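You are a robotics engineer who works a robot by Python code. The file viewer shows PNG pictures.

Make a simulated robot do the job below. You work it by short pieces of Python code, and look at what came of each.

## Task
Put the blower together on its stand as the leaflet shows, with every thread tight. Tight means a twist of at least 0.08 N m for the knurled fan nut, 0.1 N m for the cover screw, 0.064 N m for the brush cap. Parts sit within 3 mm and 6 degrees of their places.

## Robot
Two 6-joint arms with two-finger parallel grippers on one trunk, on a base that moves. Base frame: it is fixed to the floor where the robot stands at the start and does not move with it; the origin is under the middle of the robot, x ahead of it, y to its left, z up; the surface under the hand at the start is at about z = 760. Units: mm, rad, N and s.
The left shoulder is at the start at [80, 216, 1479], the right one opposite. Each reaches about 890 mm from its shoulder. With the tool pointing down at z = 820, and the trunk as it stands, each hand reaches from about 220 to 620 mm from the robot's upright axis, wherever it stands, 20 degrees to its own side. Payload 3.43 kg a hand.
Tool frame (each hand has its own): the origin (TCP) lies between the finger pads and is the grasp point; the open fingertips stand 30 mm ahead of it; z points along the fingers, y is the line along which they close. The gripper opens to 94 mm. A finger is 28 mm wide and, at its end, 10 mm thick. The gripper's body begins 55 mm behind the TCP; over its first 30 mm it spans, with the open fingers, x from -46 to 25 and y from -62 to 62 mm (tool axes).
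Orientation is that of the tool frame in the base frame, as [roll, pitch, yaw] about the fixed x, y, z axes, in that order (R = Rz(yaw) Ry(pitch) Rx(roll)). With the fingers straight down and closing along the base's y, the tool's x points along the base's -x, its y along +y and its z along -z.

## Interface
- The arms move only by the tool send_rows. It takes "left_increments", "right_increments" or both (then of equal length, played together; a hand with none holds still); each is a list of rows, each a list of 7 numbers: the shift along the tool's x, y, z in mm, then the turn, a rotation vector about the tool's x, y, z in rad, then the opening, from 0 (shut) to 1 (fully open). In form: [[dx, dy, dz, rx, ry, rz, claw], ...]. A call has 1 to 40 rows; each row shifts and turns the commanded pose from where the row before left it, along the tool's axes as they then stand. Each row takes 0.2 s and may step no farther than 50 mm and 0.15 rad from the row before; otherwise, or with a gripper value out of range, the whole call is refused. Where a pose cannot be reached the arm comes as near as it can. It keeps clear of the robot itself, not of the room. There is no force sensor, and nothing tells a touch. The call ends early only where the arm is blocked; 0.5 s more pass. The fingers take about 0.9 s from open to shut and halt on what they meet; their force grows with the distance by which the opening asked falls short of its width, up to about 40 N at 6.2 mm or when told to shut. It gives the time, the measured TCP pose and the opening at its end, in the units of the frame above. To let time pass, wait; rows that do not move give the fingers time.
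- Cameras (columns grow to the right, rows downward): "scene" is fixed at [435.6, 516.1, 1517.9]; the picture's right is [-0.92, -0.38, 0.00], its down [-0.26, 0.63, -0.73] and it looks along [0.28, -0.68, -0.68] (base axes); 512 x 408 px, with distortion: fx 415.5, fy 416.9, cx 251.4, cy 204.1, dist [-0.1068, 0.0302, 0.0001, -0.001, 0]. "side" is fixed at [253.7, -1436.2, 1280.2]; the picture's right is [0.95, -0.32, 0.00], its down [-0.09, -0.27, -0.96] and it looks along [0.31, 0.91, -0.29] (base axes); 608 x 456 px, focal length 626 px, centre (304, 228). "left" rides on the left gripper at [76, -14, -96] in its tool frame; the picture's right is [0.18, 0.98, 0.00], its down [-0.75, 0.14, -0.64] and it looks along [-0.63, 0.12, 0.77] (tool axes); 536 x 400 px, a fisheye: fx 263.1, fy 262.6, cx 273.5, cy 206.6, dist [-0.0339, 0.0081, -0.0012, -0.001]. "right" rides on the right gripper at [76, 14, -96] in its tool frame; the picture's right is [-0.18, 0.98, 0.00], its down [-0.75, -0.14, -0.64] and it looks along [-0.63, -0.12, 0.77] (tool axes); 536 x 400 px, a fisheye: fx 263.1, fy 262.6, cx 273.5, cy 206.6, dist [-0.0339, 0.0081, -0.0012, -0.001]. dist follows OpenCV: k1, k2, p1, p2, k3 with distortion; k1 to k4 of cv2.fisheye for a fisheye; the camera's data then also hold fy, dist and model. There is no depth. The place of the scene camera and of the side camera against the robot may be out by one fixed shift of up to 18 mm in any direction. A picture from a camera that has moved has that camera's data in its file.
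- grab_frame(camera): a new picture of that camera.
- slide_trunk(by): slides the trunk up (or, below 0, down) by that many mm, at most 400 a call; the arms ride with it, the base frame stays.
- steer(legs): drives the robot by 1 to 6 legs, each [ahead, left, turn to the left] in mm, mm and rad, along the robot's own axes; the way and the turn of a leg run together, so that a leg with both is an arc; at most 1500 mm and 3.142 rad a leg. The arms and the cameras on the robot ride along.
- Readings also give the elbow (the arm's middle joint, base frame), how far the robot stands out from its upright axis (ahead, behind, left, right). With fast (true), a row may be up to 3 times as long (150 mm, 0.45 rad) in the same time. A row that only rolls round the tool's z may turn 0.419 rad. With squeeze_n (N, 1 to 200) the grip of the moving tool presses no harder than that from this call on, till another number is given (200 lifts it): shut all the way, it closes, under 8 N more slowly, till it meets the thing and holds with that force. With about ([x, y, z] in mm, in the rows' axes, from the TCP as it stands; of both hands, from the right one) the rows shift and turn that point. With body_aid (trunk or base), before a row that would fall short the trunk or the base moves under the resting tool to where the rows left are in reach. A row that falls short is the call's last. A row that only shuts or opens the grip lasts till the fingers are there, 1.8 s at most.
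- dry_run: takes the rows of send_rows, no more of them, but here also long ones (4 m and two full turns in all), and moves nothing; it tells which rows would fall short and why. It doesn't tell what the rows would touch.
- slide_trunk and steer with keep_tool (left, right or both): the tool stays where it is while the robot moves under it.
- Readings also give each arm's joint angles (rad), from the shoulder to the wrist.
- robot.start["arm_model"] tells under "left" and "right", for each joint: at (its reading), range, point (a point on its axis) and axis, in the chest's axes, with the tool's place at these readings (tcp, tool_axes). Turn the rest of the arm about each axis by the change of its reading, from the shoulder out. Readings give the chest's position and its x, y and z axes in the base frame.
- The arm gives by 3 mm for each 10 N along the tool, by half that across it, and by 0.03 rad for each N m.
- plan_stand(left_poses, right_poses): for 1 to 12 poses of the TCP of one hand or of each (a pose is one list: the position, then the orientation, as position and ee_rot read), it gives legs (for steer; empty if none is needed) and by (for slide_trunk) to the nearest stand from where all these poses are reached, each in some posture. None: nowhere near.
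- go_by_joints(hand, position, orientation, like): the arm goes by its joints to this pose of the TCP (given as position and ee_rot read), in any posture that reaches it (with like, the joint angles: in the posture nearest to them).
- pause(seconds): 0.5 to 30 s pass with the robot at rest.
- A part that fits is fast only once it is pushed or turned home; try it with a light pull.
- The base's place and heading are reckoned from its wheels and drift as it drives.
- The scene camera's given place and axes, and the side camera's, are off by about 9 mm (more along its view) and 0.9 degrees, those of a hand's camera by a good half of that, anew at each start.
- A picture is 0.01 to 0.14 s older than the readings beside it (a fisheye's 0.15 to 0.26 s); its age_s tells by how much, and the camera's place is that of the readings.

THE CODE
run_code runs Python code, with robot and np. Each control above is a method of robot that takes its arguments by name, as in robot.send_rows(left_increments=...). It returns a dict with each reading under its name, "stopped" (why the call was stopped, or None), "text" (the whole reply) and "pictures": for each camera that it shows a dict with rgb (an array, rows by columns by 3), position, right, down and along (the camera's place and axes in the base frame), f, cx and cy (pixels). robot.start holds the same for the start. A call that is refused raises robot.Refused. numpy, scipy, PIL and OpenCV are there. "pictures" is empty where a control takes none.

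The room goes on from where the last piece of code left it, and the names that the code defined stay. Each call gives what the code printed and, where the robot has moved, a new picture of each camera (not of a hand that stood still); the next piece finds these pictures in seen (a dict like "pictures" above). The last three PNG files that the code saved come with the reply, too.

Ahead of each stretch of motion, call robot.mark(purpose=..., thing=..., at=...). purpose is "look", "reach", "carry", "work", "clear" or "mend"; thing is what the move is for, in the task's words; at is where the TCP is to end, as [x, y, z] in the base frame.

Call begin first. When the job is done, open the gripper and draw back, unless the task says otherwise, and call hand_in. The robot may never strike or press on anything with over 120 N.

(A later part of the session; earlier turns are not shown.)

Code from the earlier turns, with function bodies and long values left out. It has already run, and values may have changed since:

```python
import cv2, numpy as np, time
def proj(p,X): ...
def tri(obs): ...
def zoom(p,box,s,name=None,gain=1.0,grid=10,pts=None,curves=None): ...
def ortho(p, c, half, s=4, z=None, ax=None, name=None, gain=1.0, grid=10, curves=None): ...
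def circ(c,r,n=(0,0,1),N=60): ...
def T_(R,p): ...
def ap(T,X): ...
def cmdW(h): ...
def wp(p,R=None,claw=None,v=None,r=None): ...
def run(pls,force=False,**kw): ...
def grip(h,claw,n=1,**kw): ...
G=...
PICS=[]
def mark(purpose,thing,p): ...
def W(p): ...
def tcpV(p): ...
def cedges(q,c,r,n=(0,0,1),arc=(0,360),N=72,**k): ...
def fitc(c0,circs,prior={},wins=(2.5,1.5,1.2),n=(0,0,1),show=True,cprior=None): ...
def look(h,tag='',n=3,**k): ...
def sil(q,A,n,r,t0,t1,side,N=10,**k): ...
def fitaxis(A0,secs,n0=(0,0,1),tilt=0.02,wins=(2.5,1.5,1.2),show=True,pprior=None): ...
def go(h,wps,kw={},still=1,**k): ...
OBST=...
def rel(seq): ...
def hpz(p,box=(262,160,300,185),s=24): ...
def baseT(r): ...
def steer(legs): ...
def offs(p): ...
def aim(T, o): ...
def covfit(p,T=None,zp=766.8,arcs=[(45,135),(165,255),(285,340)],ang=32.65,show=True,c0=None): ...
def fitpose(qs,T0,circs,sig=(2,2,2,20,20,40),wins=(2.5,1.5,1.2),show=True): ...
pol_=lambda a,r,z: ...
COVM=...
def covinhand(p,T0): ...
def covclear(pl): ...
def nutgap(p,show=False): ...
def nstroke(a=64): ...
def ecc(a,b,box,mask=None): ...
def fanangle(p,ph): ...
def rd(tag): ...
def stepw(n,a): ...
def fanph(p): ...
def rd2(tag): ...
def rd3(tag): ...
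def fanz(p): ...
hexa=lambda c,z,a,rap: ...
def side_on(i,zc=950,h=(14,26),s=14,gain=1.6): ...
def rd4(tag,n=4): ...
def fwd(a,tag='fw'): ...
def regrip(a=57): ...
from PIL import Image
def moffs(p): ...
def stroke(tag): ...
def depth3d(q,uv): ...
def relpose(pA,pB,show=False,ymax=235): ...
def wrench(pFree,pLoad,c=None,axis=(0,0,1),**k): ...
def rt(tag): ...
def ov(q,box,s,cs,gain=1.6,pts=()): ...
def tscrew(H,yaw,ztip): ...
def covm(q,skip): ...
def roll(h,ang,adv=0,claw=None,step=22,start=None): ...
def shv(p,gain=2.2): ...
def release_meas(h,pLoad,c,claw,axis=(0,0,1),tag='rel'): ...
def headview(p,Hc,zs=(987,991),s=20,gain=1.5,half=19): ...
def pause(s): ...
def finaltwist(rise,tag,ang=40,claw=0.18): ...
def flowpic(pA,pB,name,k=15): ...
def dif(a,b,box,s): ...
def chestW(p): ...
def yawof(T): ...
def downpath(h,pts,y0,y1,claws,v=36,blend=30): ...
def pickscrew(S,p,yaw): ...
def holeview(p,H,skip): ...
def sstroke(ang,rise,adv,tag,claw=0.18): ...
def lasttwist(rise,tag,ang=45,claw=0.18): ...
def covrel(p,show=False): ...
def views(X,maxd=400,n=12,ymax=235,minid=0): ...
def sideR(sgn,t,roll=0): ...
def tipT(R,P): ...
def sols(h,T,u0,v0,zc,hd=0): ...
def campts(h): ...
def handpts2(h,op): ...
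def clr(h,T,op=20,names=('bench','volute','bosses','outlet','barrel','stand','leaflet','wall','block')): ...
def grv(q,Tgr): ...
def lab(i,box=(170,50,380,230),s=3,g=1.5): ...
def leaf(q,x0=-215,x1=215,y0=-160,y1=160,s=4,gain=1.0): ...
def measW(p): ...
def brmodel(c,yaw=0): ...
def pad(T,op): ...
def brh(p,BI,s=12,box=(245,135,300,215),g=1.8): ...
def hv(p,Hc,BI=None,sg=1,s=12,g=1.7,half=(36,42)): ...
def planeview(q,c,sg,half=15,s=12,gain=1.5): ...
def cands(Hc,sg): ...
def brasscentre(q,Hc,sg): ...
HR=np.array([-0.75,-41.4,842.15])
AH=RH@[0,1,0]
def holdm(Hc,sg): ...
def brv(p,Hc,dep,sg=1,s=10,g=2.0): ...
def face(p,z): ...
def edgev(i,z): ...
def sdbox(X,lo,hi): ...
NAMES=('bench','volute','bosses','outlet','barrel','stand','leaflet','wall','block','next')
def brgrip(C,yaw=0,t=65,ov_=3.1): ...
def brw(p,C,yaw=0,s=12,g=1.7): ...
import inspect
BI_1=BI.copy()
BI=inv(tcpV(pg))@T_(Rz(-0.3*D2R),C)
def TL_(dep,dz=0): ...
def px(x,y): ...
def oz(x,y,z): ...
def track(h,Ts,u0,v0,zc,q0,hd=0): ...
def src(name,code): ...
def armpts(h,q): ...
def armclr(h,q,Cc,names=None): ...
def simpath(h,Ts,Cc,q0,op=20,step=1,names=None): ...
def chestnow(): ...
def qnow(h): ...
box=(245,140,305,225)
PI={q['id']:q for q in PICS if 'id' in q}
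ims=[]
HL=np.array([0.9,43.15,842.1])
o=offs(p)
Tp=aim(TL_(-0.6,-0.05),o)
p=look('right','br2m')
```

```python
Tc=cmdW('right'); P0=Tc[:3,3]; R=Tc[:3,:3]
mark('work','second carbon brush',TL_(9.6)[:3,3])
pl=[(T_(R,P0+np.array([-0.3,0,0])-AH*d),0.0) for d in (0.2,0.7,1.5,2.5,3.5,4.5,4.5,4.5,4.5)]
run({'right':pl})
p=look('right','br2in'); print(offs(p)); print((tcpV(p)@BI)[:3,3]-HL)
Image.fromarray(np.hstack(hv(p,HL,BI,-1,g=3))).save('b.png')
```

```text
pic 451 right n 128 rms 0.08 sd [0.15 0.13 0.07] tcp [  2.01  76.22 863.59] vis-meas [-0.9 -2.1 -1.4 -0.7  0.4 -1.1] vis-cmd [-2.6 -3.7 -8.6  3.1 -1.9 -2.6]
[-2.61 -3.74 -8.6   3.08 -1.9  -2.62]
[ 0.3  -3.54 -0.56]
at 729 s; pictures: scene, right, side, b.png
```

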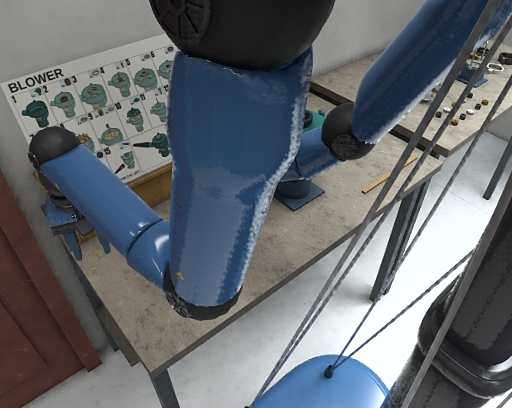

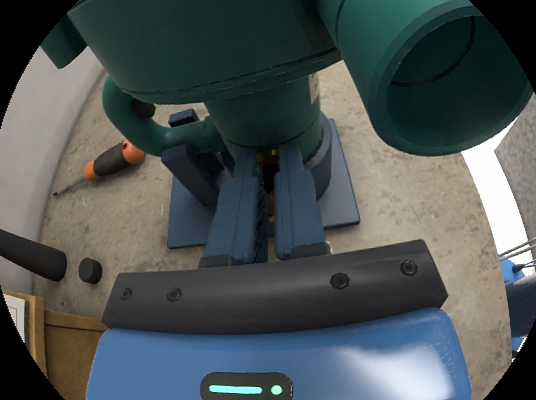

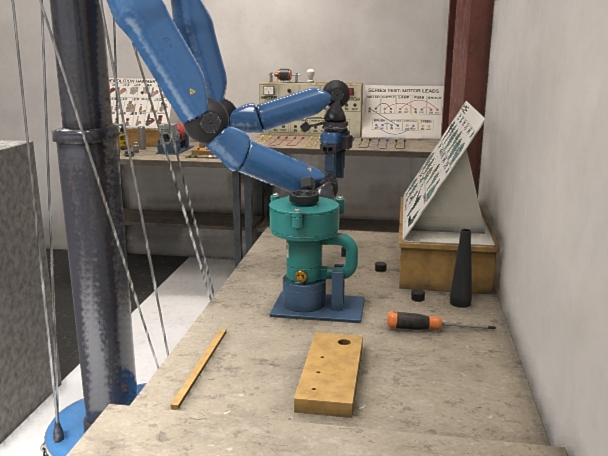

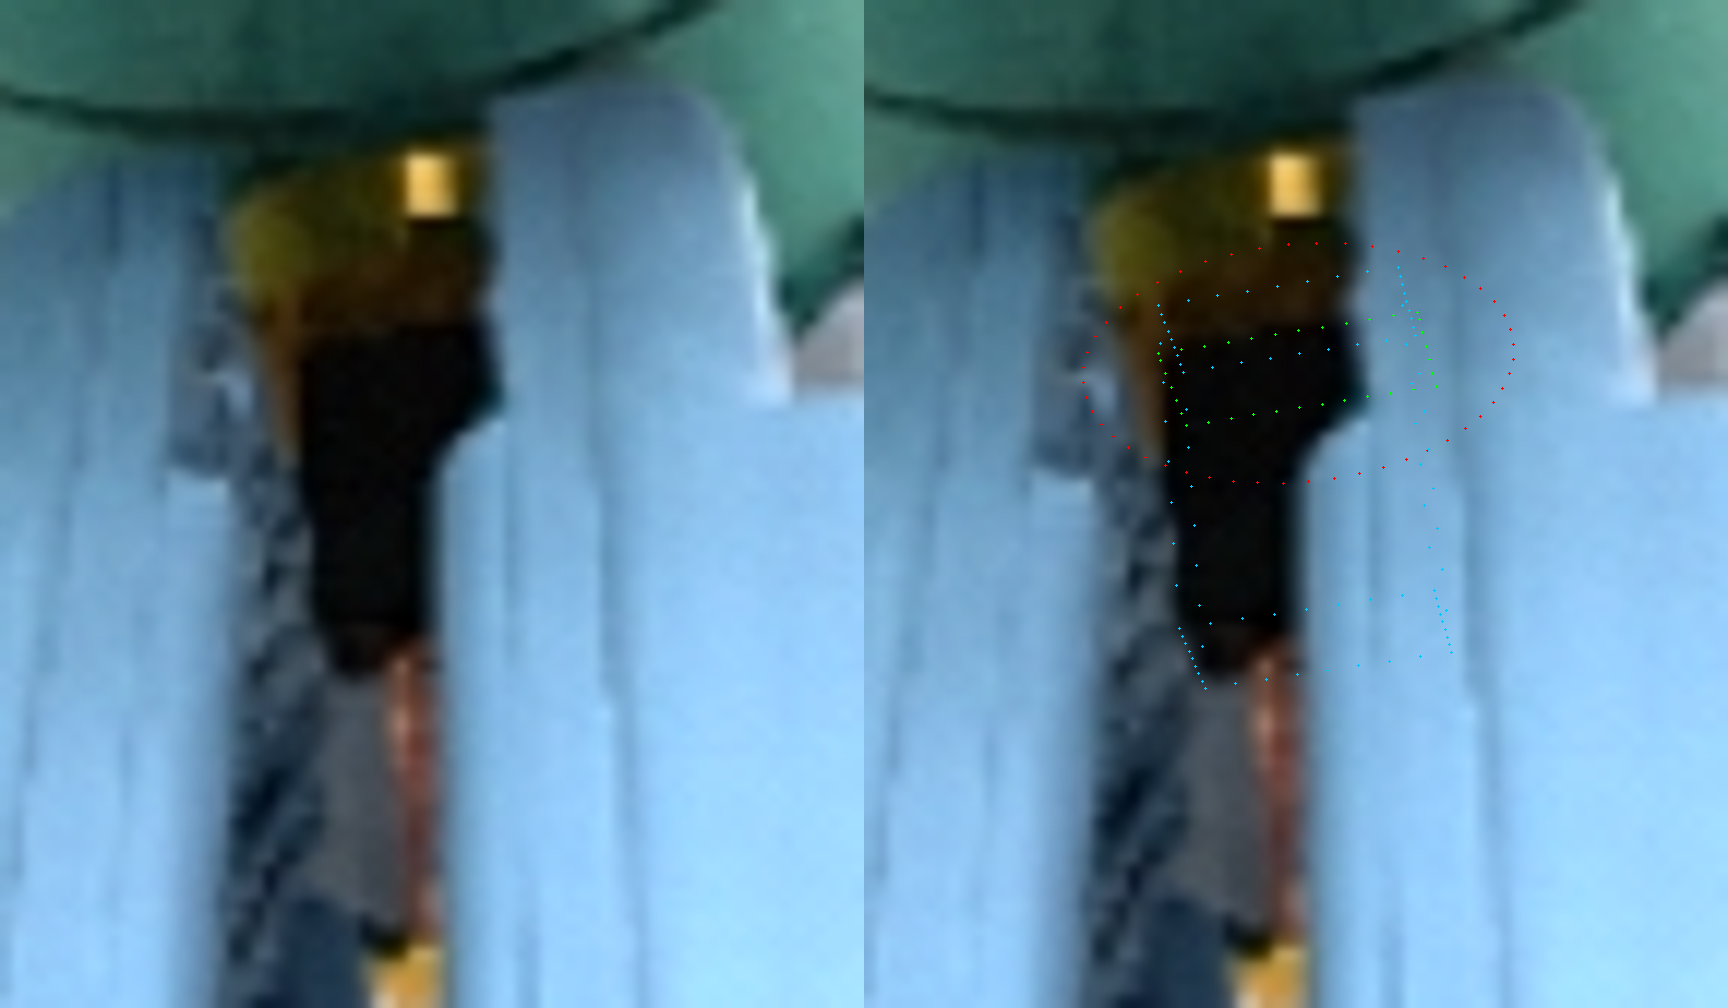

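```python
Tc=cmdW('right'); P0=Tc[:3,3]; R=Tc[:3,:3]
pl=[(T_(R,P0+np.array([-0.1,0,0.4])*min(1,d/2)-AH*d),0.0) for d in (1,2.5,4,5.2,5.9,5.9,5.9,5.9)]
run({'right':pl})
p=look('right','br2in2'); print(offs(p)); dep=-((tcpV(p)@BI)[:3,3]-HL); print(dep)
if dep[1]>8.3:
    grip('right',0.19,4)
    p=look('right','br2rel'); print(offs(p))
Image.fromarray(np.hstack([brv(p,HL,dep[1],-1,g=2.6),brv(PI[434],HR,9.6,1)])).save('b.png')
print(clr('right',tcpV(p),19,NAMES))
```

```text
pic 452 right n 113 rms 0.07 sd [0.16 0.14 0.08] tcp [  1.91  71.12 863.68] vis-meas [-0.3 -1.2 -1.3  0.5  0.2 -0.9] vis-cmd [-2.5 -2.9 -8.9  4.2 -2.  -2.4]
[-2.48 -2.95 -8.92  4.23 -2.04 -2.41]
[-0.22  8.62  0.51]
pic 453 right n 108 rms 0.06 sd [0.17 0.14 0.09] tcp [  1.42  70.43 864.44] vis-meas [-0.7 -1.4 -1.   0.2  0.4 -0.8] vis-cmd [-3.  -3.6 -8.2  3.9 -1.9 -2.4]
[-2.97 -3.63 -8.16  3.94 -1.91 -2.36]
{'outlet': 10.2, 'barrel': 4.1, 'stand': 16.9}
at 733 s; pictures: scene, right, side, b.png
```

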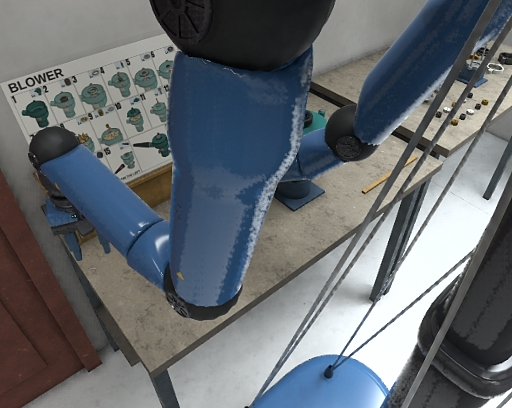

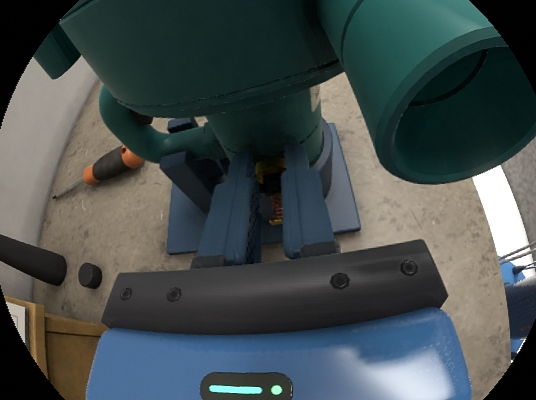

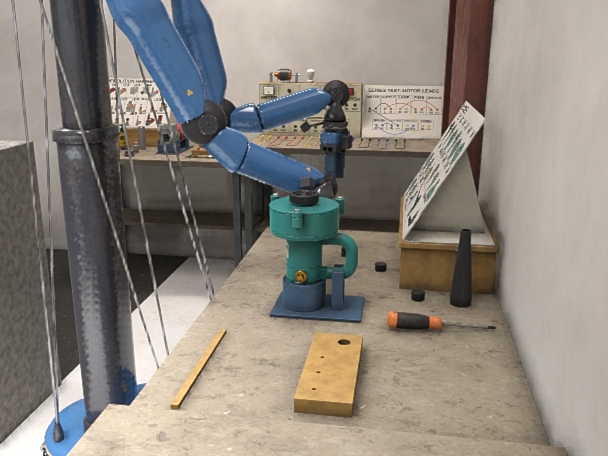

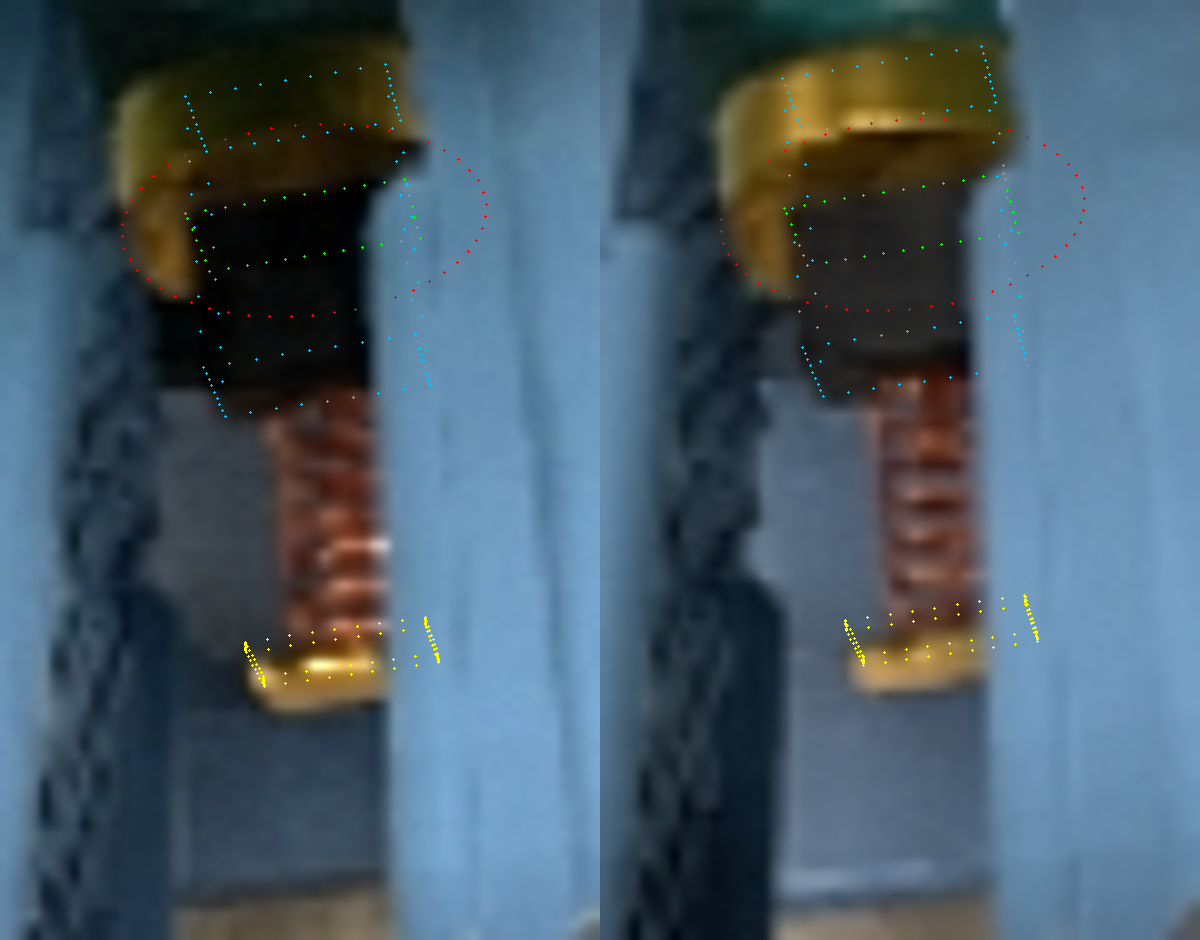

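```python
for i in (434,435,436,437,438): print(i,(tcpV(PI[i])[:3,3]-HR).round(1),(face(PI[i],844.8)-HR).round(1),offs(PI[i])[:3].round(1))
print('now',(tcpV(p)[:3,3]-HL).round(1))
Tc=cmdW('right'); P0=Tc[:3,3]; R=Tc[:3,:3]
P1=P0+AH*31+np.array([0,0,-5.2])
go('right',[wp(P1,R,0.19)],still=1,v=12)
grip('right',0,1); grip('right',0,2)
p=look('right','br2back'); print(offs(p)); print((tcpV(p)[:3,3]-HL).round(1),(face(p,844.8)-HL).round(1),G['r']['right_grip_width'])
Image.fromarray(np.hstack([brv(p,HL,dep[1],-1,g=2.6),brv(PI[435],HR,9.6,1)])).save('b.png')
```

```text
434 [ -0.7 -27.1  22.7] [-0.1 -3.4  2.6] [-2.6 -0.  -7.5]
435 [ -2.2 -57.7  17. ] [ -1.5 -31.3   2.6] [-3.4 -0.6 -8.2]
436 [ -0.8 -33.7  19.1] [-0.2 -8.3  2.6] [-3.3 -0.6 -8.4]
437 [ -0.6 -31.6  20.1] [ 0.1 -6.7  2.6] [-3.1 -2.6 -7.4]
438 [ -1.7 -61.4  19.2] [ -1.1 -36.1   2.6] [-3.6 -0.3 -8.3]
now [ 0.5 27.3 22.3]
pic 454 right n 199 rms 0.06 sd [0.1  0.09 0.05] tcp [  2.55 101.61 859.15] vis-meas [ 0.5 -0.8 -0.7  0.8 -0.2 -0.8] vis-cmd [-2.5 -3.4 -8.2  4.5 -2.5 -2.3]
[-2.5  -3.44 -8.25  4.5  -2.47 -2.31]
[ 1.6 58.5 17. ] [ 1.3 32.1  2.7] 0.2
at 735 s; pictures: scene, right, side, b.png
```

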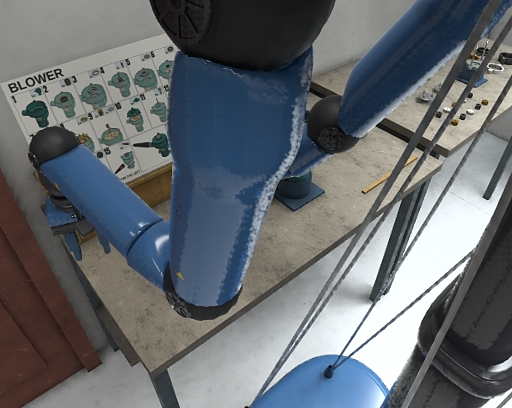

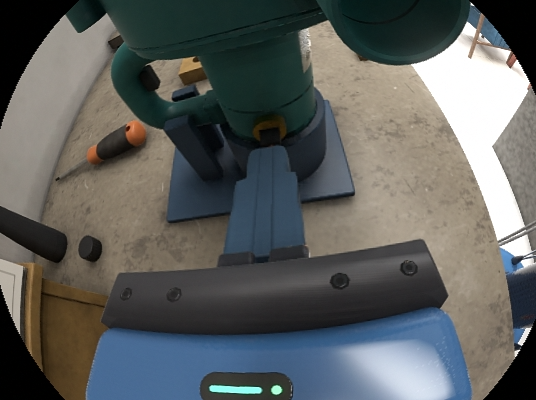

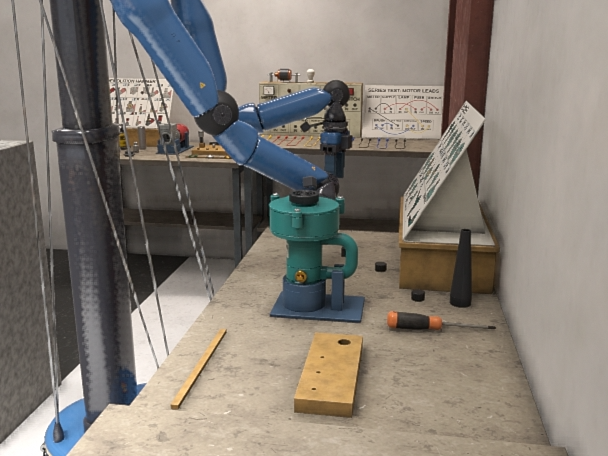

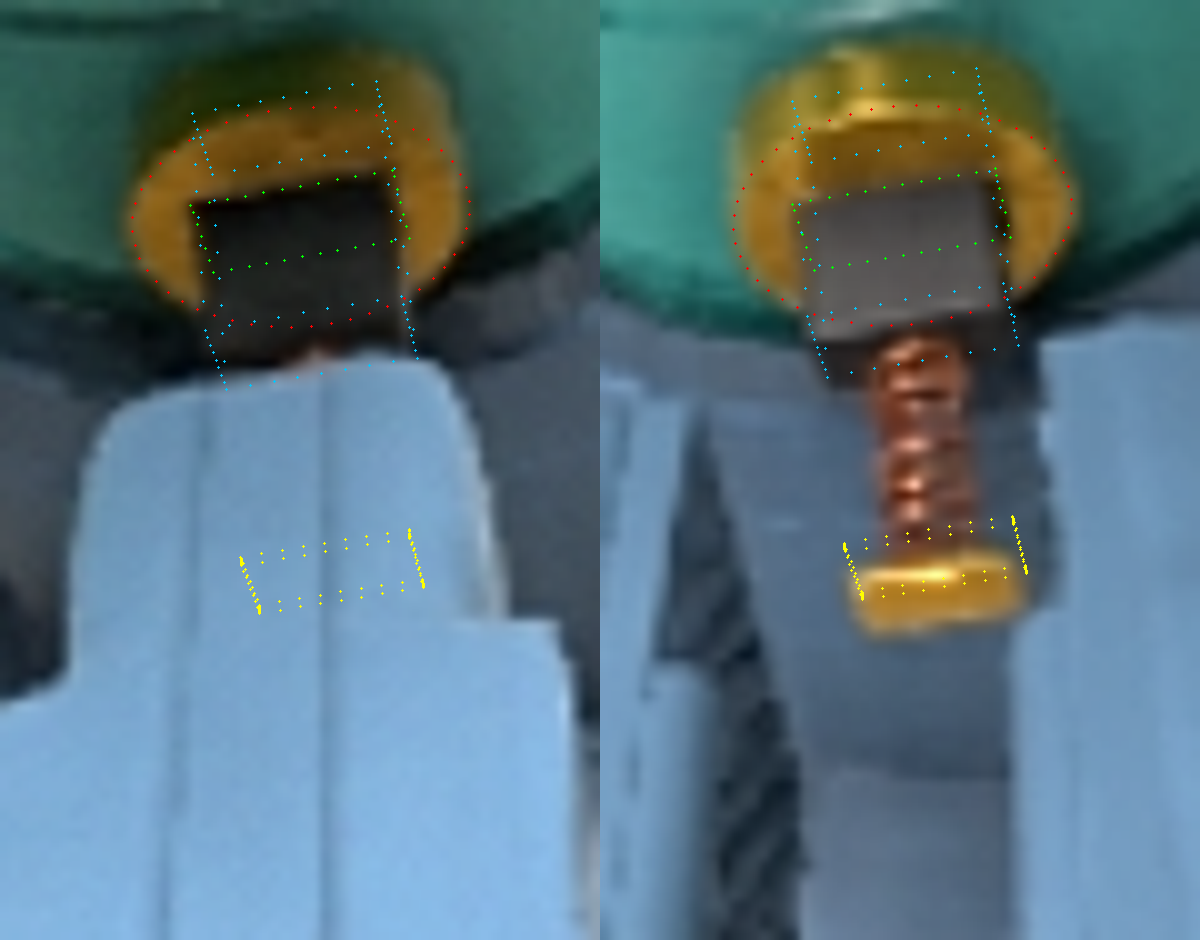

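```python
Tc=cmdW('right'); P0=Tc[:3,3]; R=Tc[:3,:3]
P1=P0-AH*25.0+np.array([-0.6,0,2.5])
go('right',[wp(P1,R,0)],still=3,v=4.5)
p=look('right','br2push'); print(offs(p)); print((tcpV(p)[:3,3]-HL).round(1),(face(p,844.8)-HL).round(1))
Image.fromarray(np.hstack([brv(p,HL,30,-1,g=2.6),brv(PI[436],HR,30,1)])).save('b.png')
```

```text
pic 455 right n 132 rms 0.08 sd [0.15 0.13 0.07] tcp [  1.33  77.68 862.55] vis-meas [-0.  -0.4 -0.7  0.3 -0.2 -1.1] vis-cmd [-2.6 -2.4 -7.3  3.  -2.5 -1.6]
[-2.59 -2.39 -7.35  3.02 -2.46 -1.6 ]
[ 0.4 34.5 20.4] [0.1 9.7 2.7]
at 737 s; pictures: scene, right, side, b.png
```

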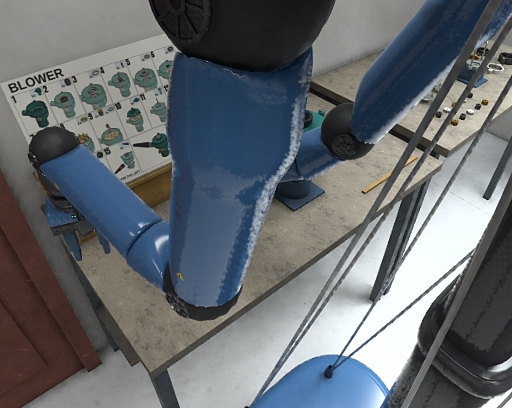

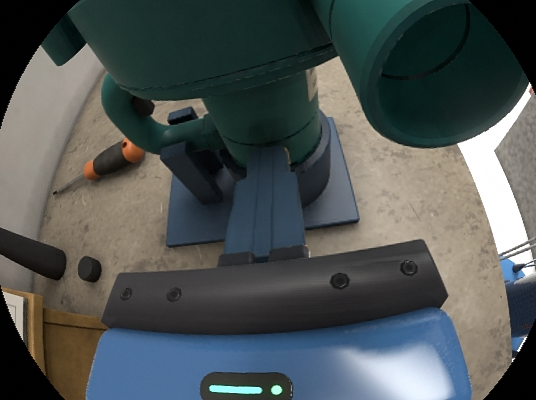

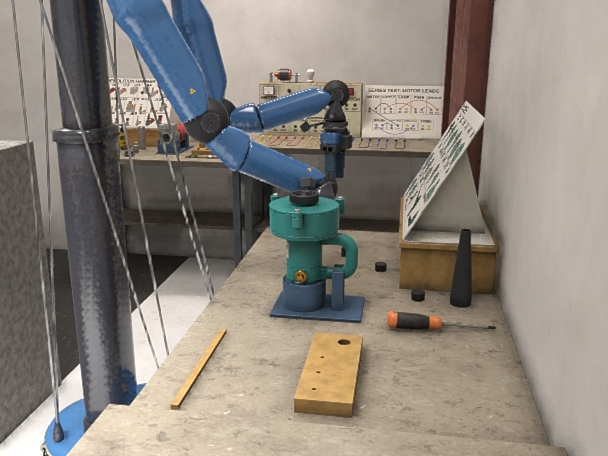

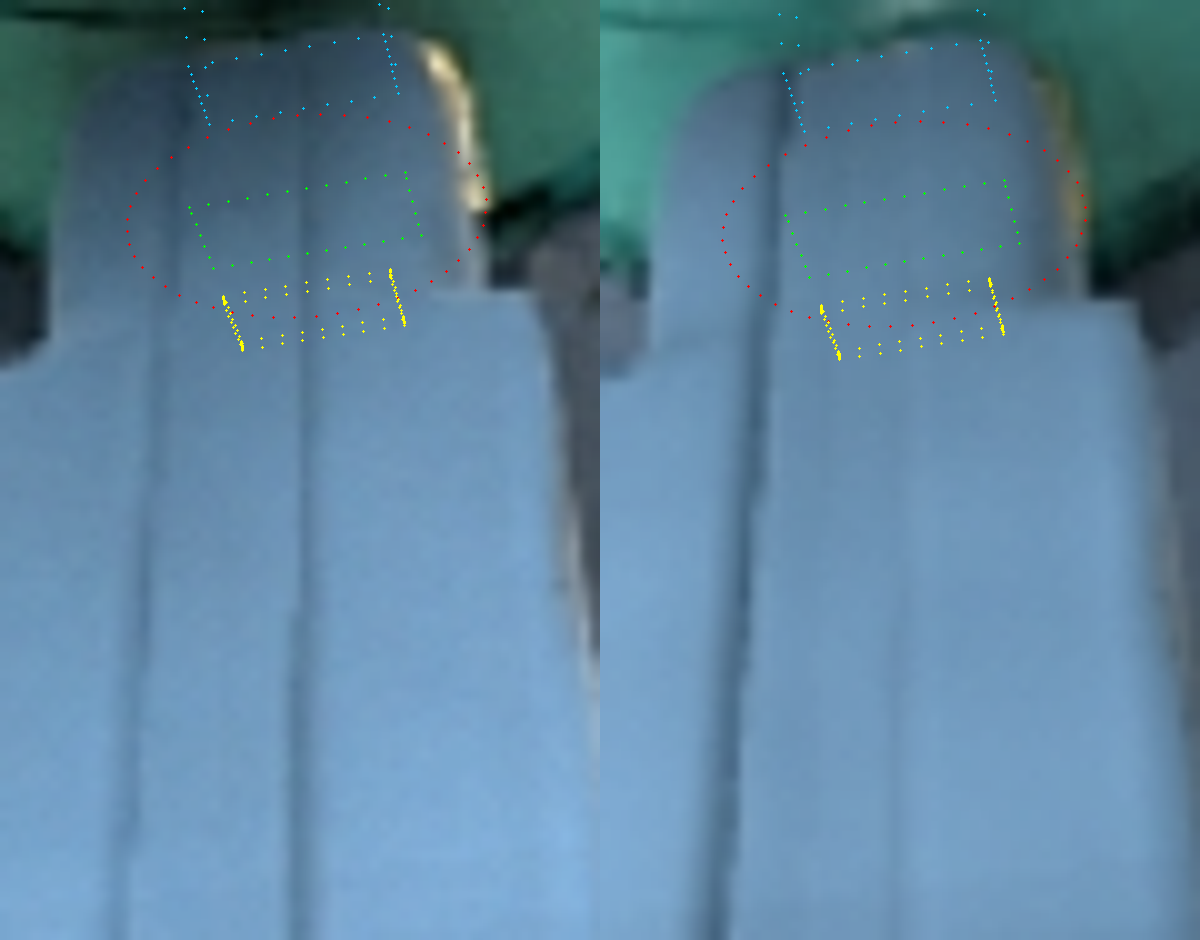

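```python
Tc=cmdW('right'); P0=Tc[:3,3]; R=Tc[:3,:3]
P1=P0-AH*4.3+np.array([0,0,-0.9])
go('right',[wp(P1,R,0)],still=3,v=2)
p=look('right','br2push2'); print(offs(p)); print((tcpV(p)[:3,3]-HL).round(1),(face(p,844.8)-HL).round(1))
print(clr('right',tcpV(p),0,NAMES))
```

```text
pic 456 right n 103 rms 0.08 sd [0.17 0.15 0.07] tcp [  1.16  74.03 862.65] vis-meas [ 0.1 -1.  -1.1  0.6  0.5 -3.6] vis-cmd [-2.7 -1.7 -6.3  2.3 -3.4 -1.5]
[-2.67 -1.73 -6.35  2.28 -3.44 -1.51]
[ 0.3 30.9 20.5] [-0.   6.1  2.7]
{'outlet': 9.1, 'barrel': 6.5, 'stand': 16.8}
at 738 s; pictures: scene, right, side
```

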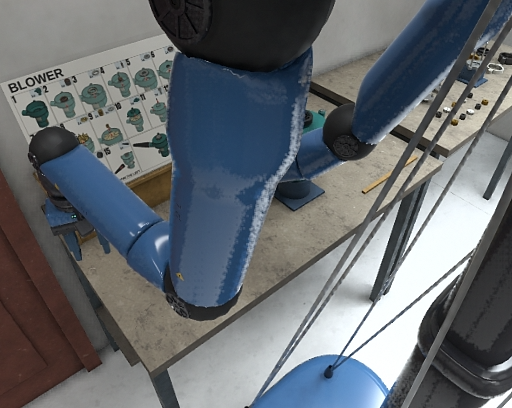

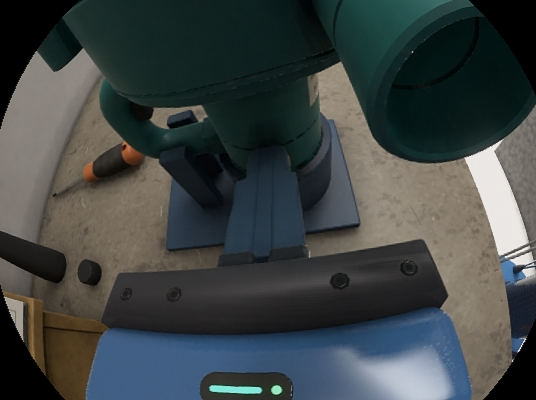

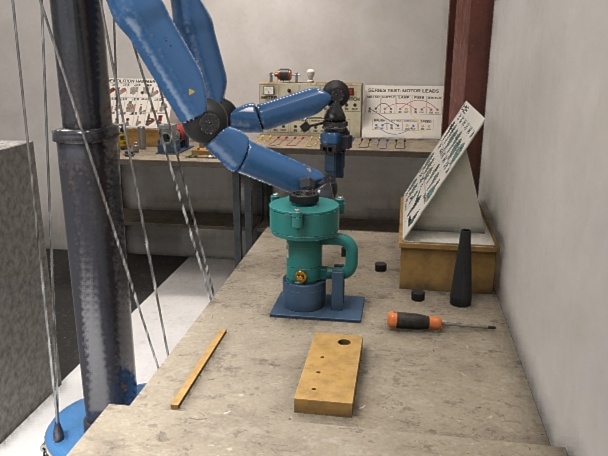

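```python
Tc=cmdW('right'); P0=Tc[:3,3]; R=Tc[:3,:3]
P1=P0+AH*40+np.array([0,0,1.5])
mark('clear','second carbon brush',P1)
go('right',[wp(P1,R,0)],still=3,v=15)
p=look('right','br2done'); print(offs(p))
Image.fromarray(np.hstack([brv(p,HL,30.3,-1,g=2.6),brv(PI[438],HR,30.3,1)])).save('b.png')
```

```text
pic 457 right n 207 rms 0.07 sd [0.1  0.09 0.05] tcp [  1.96 112.68 862.56] vis-meas [-1.4 -3.  -0.6  0.9  0.8 -2.5] vis-cmd [-2.7 -3.1 -7.9  4.6 -2.4 -2.2]
[-2.7  -3.07 -7.93  4.59 -2.36 -2.19]
at 741 s; pictures: scene, right, side, b.png
```

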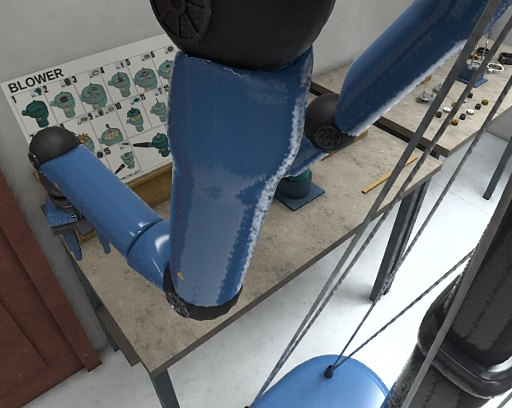

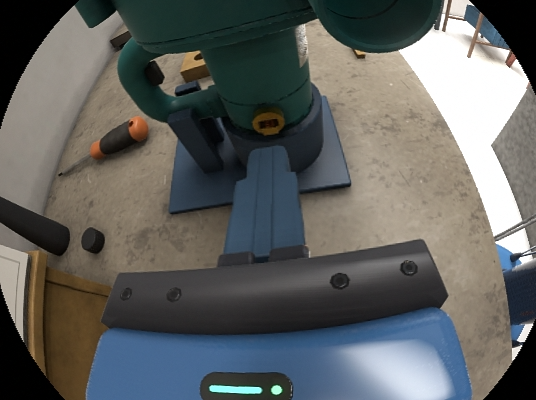

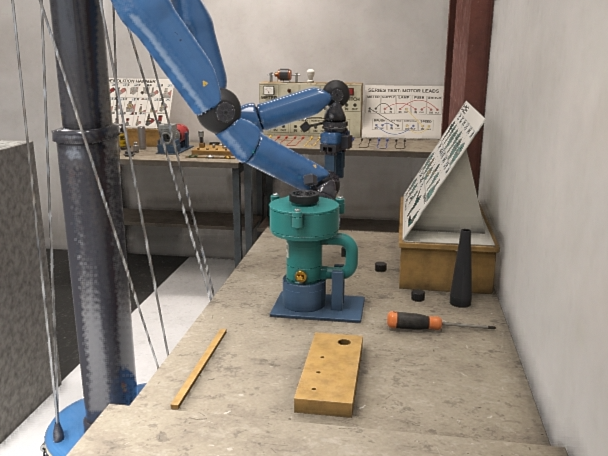

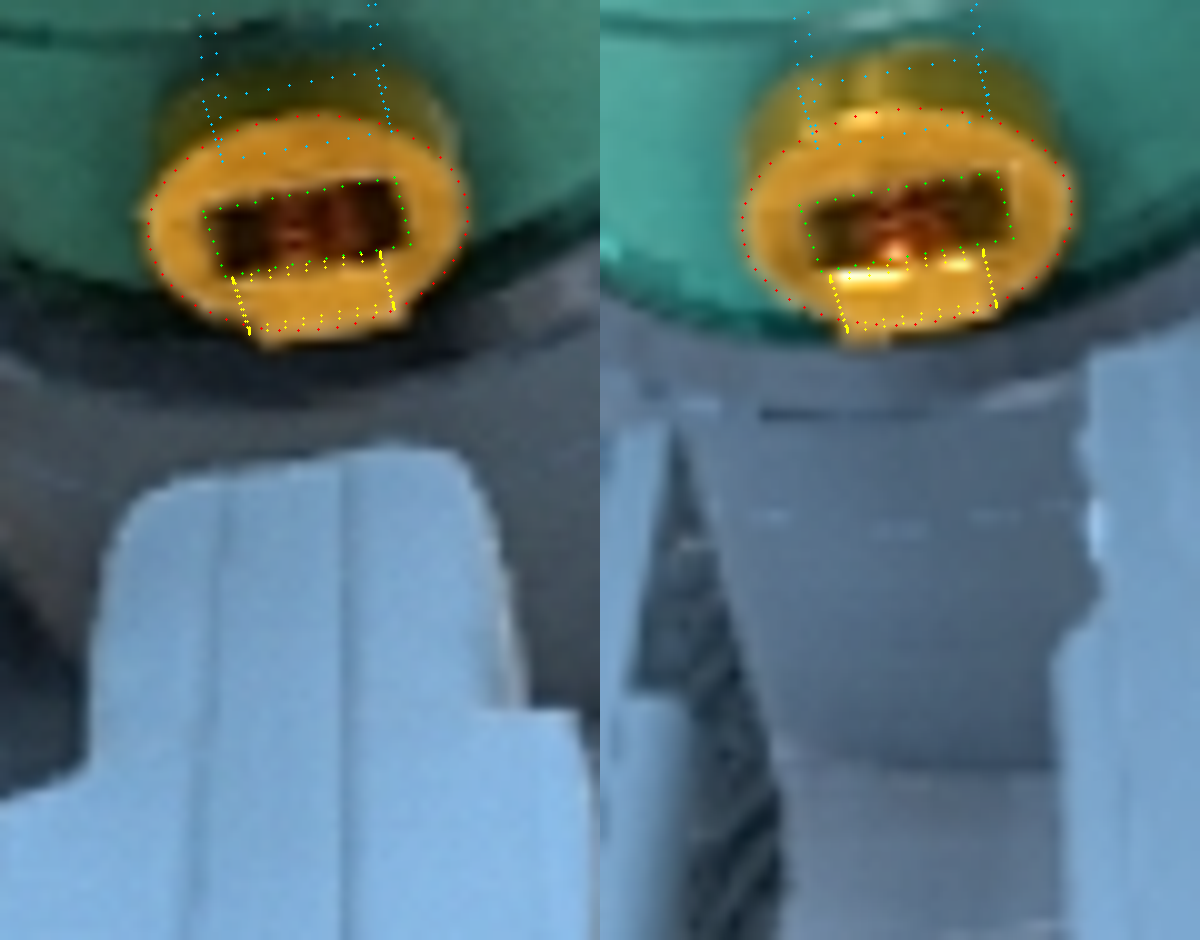

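```python
PI={q['id']:q for q in PICS if 'id' in q}
print('A'); bA=views([229,80,770],450,14,400)
print('B'); bB=views([145,244,770],450,10,400)
print('N'); bN=views([317,70,840],560,14,400)
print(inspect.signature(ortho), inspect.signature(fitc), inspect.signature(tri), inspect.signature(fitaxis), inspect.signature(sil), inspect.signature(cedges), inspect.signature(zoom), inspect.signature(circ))
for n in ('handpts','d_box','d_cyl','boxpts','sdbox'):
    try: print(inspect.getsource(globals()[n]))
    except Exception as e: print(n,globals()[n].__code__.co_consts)
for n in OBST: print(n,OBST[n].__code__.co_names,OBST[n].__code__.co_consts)
```

```text
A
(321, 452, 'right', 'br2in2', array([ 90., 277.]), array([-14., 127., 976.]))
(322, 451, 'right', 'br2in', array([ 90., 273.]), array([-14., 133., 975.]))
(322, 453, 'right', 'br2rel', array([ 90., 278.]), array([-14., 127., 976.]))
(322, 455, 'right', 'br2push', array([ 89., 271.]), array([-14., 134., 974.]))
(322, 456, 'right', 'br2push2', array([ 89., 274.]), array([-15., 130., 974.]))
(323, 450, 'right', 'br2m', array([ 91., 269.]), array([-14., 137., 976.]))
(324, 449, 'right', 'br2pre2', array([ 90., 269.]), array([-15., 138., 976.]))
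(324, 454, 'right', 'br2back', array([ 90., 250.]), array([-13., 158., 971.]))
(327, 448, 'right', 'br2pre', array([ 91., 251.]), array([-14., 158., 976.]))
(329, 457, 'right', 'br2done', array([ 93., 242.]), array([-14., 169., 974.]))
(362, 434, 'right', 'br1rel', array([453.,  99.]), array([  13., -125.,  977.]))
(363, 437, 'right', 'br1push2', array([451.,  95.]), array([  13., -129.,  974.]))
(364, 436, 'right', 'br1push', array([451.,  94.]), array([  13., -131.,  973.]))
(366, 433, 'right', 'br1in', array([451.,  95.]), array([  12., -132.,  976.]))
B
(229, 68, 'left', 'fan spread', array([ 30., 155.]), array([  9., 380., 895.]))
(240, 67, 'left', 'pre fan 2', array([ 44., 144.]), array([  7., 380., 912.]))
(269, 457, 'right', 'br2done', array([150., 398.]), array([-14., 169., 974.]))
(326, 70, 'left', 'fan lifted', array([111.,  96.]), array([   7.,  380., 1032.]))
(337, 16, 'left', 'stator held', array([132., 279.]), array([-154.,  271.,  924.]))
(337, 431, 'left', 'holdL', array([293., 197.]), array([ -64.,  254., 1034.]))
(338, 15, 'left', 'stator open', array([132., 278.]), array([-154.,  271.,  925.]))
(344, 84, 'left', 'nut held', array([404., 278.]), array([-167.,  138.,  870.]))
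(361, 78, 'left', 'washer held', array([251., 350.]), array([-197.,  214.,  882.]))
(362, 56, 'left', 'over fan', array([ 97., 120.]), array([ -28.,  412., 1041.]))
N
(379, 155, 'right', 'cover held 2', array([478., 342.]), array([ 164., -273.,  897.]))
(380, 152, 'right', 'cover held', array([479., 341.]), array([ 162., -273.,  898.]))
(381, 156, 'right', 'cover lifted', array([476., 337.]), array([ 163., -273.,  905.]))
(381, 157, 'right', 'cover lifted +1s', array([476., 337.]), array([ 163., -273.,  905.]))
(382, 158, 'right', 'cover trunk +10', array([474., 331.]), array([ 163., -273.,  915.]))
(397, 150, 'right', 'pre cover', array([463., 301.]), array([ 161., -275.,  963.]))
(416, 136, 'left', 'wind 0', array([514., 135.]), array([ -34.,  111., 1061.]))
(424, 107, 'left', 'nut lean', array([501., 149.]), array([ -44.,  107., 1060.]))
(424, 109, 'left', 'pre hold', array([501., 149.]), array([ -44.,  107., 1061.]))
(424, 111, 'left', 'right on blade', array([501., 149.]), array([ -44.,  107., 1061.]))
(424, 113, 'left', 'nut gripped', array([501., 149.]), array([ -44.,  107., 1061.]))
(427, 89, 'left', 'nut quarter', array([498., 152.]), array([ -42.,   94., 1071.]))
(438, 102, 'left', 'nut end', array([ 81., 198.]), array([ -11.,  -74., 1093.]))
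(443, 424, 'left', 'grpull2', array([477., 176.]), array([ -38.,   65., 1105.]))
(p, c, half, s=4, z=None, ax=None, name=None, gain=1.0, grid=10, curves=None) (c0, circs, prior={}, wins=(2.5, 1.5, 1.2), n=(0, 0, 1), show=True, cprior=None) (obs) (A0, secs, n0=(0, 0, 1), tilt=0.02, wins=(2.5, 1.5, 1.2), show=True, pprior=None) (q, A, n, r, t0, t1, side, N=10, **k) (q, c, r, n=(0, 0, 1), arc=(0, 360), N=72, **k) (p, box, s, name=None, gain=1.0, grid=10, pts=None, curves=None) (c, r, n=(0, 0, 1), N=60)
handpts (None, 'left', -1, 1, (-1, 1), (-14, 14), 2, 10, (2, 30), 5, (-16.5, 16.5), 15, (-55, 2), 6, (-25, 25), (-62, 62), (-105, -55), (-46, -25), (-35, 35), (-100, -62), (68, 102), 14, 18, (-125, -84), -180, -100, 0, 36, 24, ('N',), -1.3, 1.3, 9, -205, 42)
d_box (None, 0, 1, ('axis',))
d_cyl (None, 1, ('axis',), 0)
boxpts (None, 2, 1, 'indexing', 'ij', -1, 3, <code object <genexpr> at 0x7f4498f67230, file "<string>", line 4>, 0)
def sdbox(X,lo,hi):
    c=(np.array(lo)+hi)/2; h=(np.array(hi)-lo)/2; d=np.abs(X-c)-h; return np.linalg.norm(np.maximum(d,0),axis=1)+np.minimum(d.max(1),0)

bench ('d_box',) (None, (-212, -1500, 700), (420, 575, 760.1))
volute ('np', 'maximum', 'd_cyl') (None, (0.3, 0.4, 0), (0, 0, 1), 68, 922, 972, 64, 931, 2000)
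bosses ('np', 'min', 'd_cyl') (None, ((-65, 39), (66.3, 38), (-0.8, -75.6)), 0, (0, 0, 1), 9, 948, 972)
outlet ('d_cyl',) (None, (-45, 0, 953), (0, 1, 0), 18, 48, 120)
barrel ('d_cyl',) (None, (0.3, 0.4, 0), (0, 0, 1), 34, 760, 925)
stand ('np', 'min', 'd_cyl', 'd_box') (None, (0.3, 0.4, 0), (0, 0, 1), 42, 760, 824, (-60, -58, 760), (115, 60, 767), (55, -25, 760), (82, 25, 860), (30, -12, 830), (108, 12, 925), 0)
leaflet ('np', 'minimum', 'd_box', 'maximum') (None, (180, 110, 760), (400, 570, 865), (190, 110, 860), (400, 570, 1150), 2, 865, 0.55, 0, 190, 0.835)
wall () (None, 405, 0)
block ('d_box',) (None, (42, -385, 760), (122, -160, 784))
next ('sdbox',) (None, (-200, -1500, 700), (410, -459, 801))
at 741 s; pictures: none, as the robot has not moved
```

```python
def around(i,X,hx,hy,s,cs,g=1.8):
    q=W(PI[i]) if not isinstance(i,dict) else W(i); u=np.array(proj(q,np.array([X],float))).ravel().round().astype(int)
    x0=int(np.clip(u[0]-hx,0,q['f32'].shape[1]-2*hx)); y0=int(np.clip(u[1]-hy,0,q['f32'].shape[0]-2*hy))
    return ov(q,(x0,y0,x0+2*hx,y0+2*hy),s,cs,gain=g)
def capm(c,r=12.5,h=15): return [circ([c[0],c[1],760.1+h],r,N=36),circ([c[0],c[1],760.1],r,N=36)]
ims=[around(i,[229,80,768],20,20,10,capm([229,80])) for i in (457,452,434,426,424,150,136,107)]
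ims+=[around(i,[145,244,768],20,20,10,capm([145,244])) for i in (68,70,431,447)]
Image.fromarray(np.vstack([np.hstack(ims[k:k+4]) for k in (0,4,8)])).save('a.png')
def seg(a,b,n=30): return np.linspace(a,b,n)
LS=[np.vstack([seg([180,110,760],[180,110,865]),seg([180,110,760],[400,110,760]),seg([180,110,760],[180,400,760]),seg([180,110,865],[400,110,865]),seg([180,110,865],[180,400,865])]),seg([197,110,877],[347,110,1135])]
ims=[ov(W(PI[i]),(0,0,536,400),2,LS,gain=1.5) for i in (457,150)]
Image.fromarray(np.vstack(ims)).save('b.png')
```

```text
at 741 s; pictures: a.png, b.png
```

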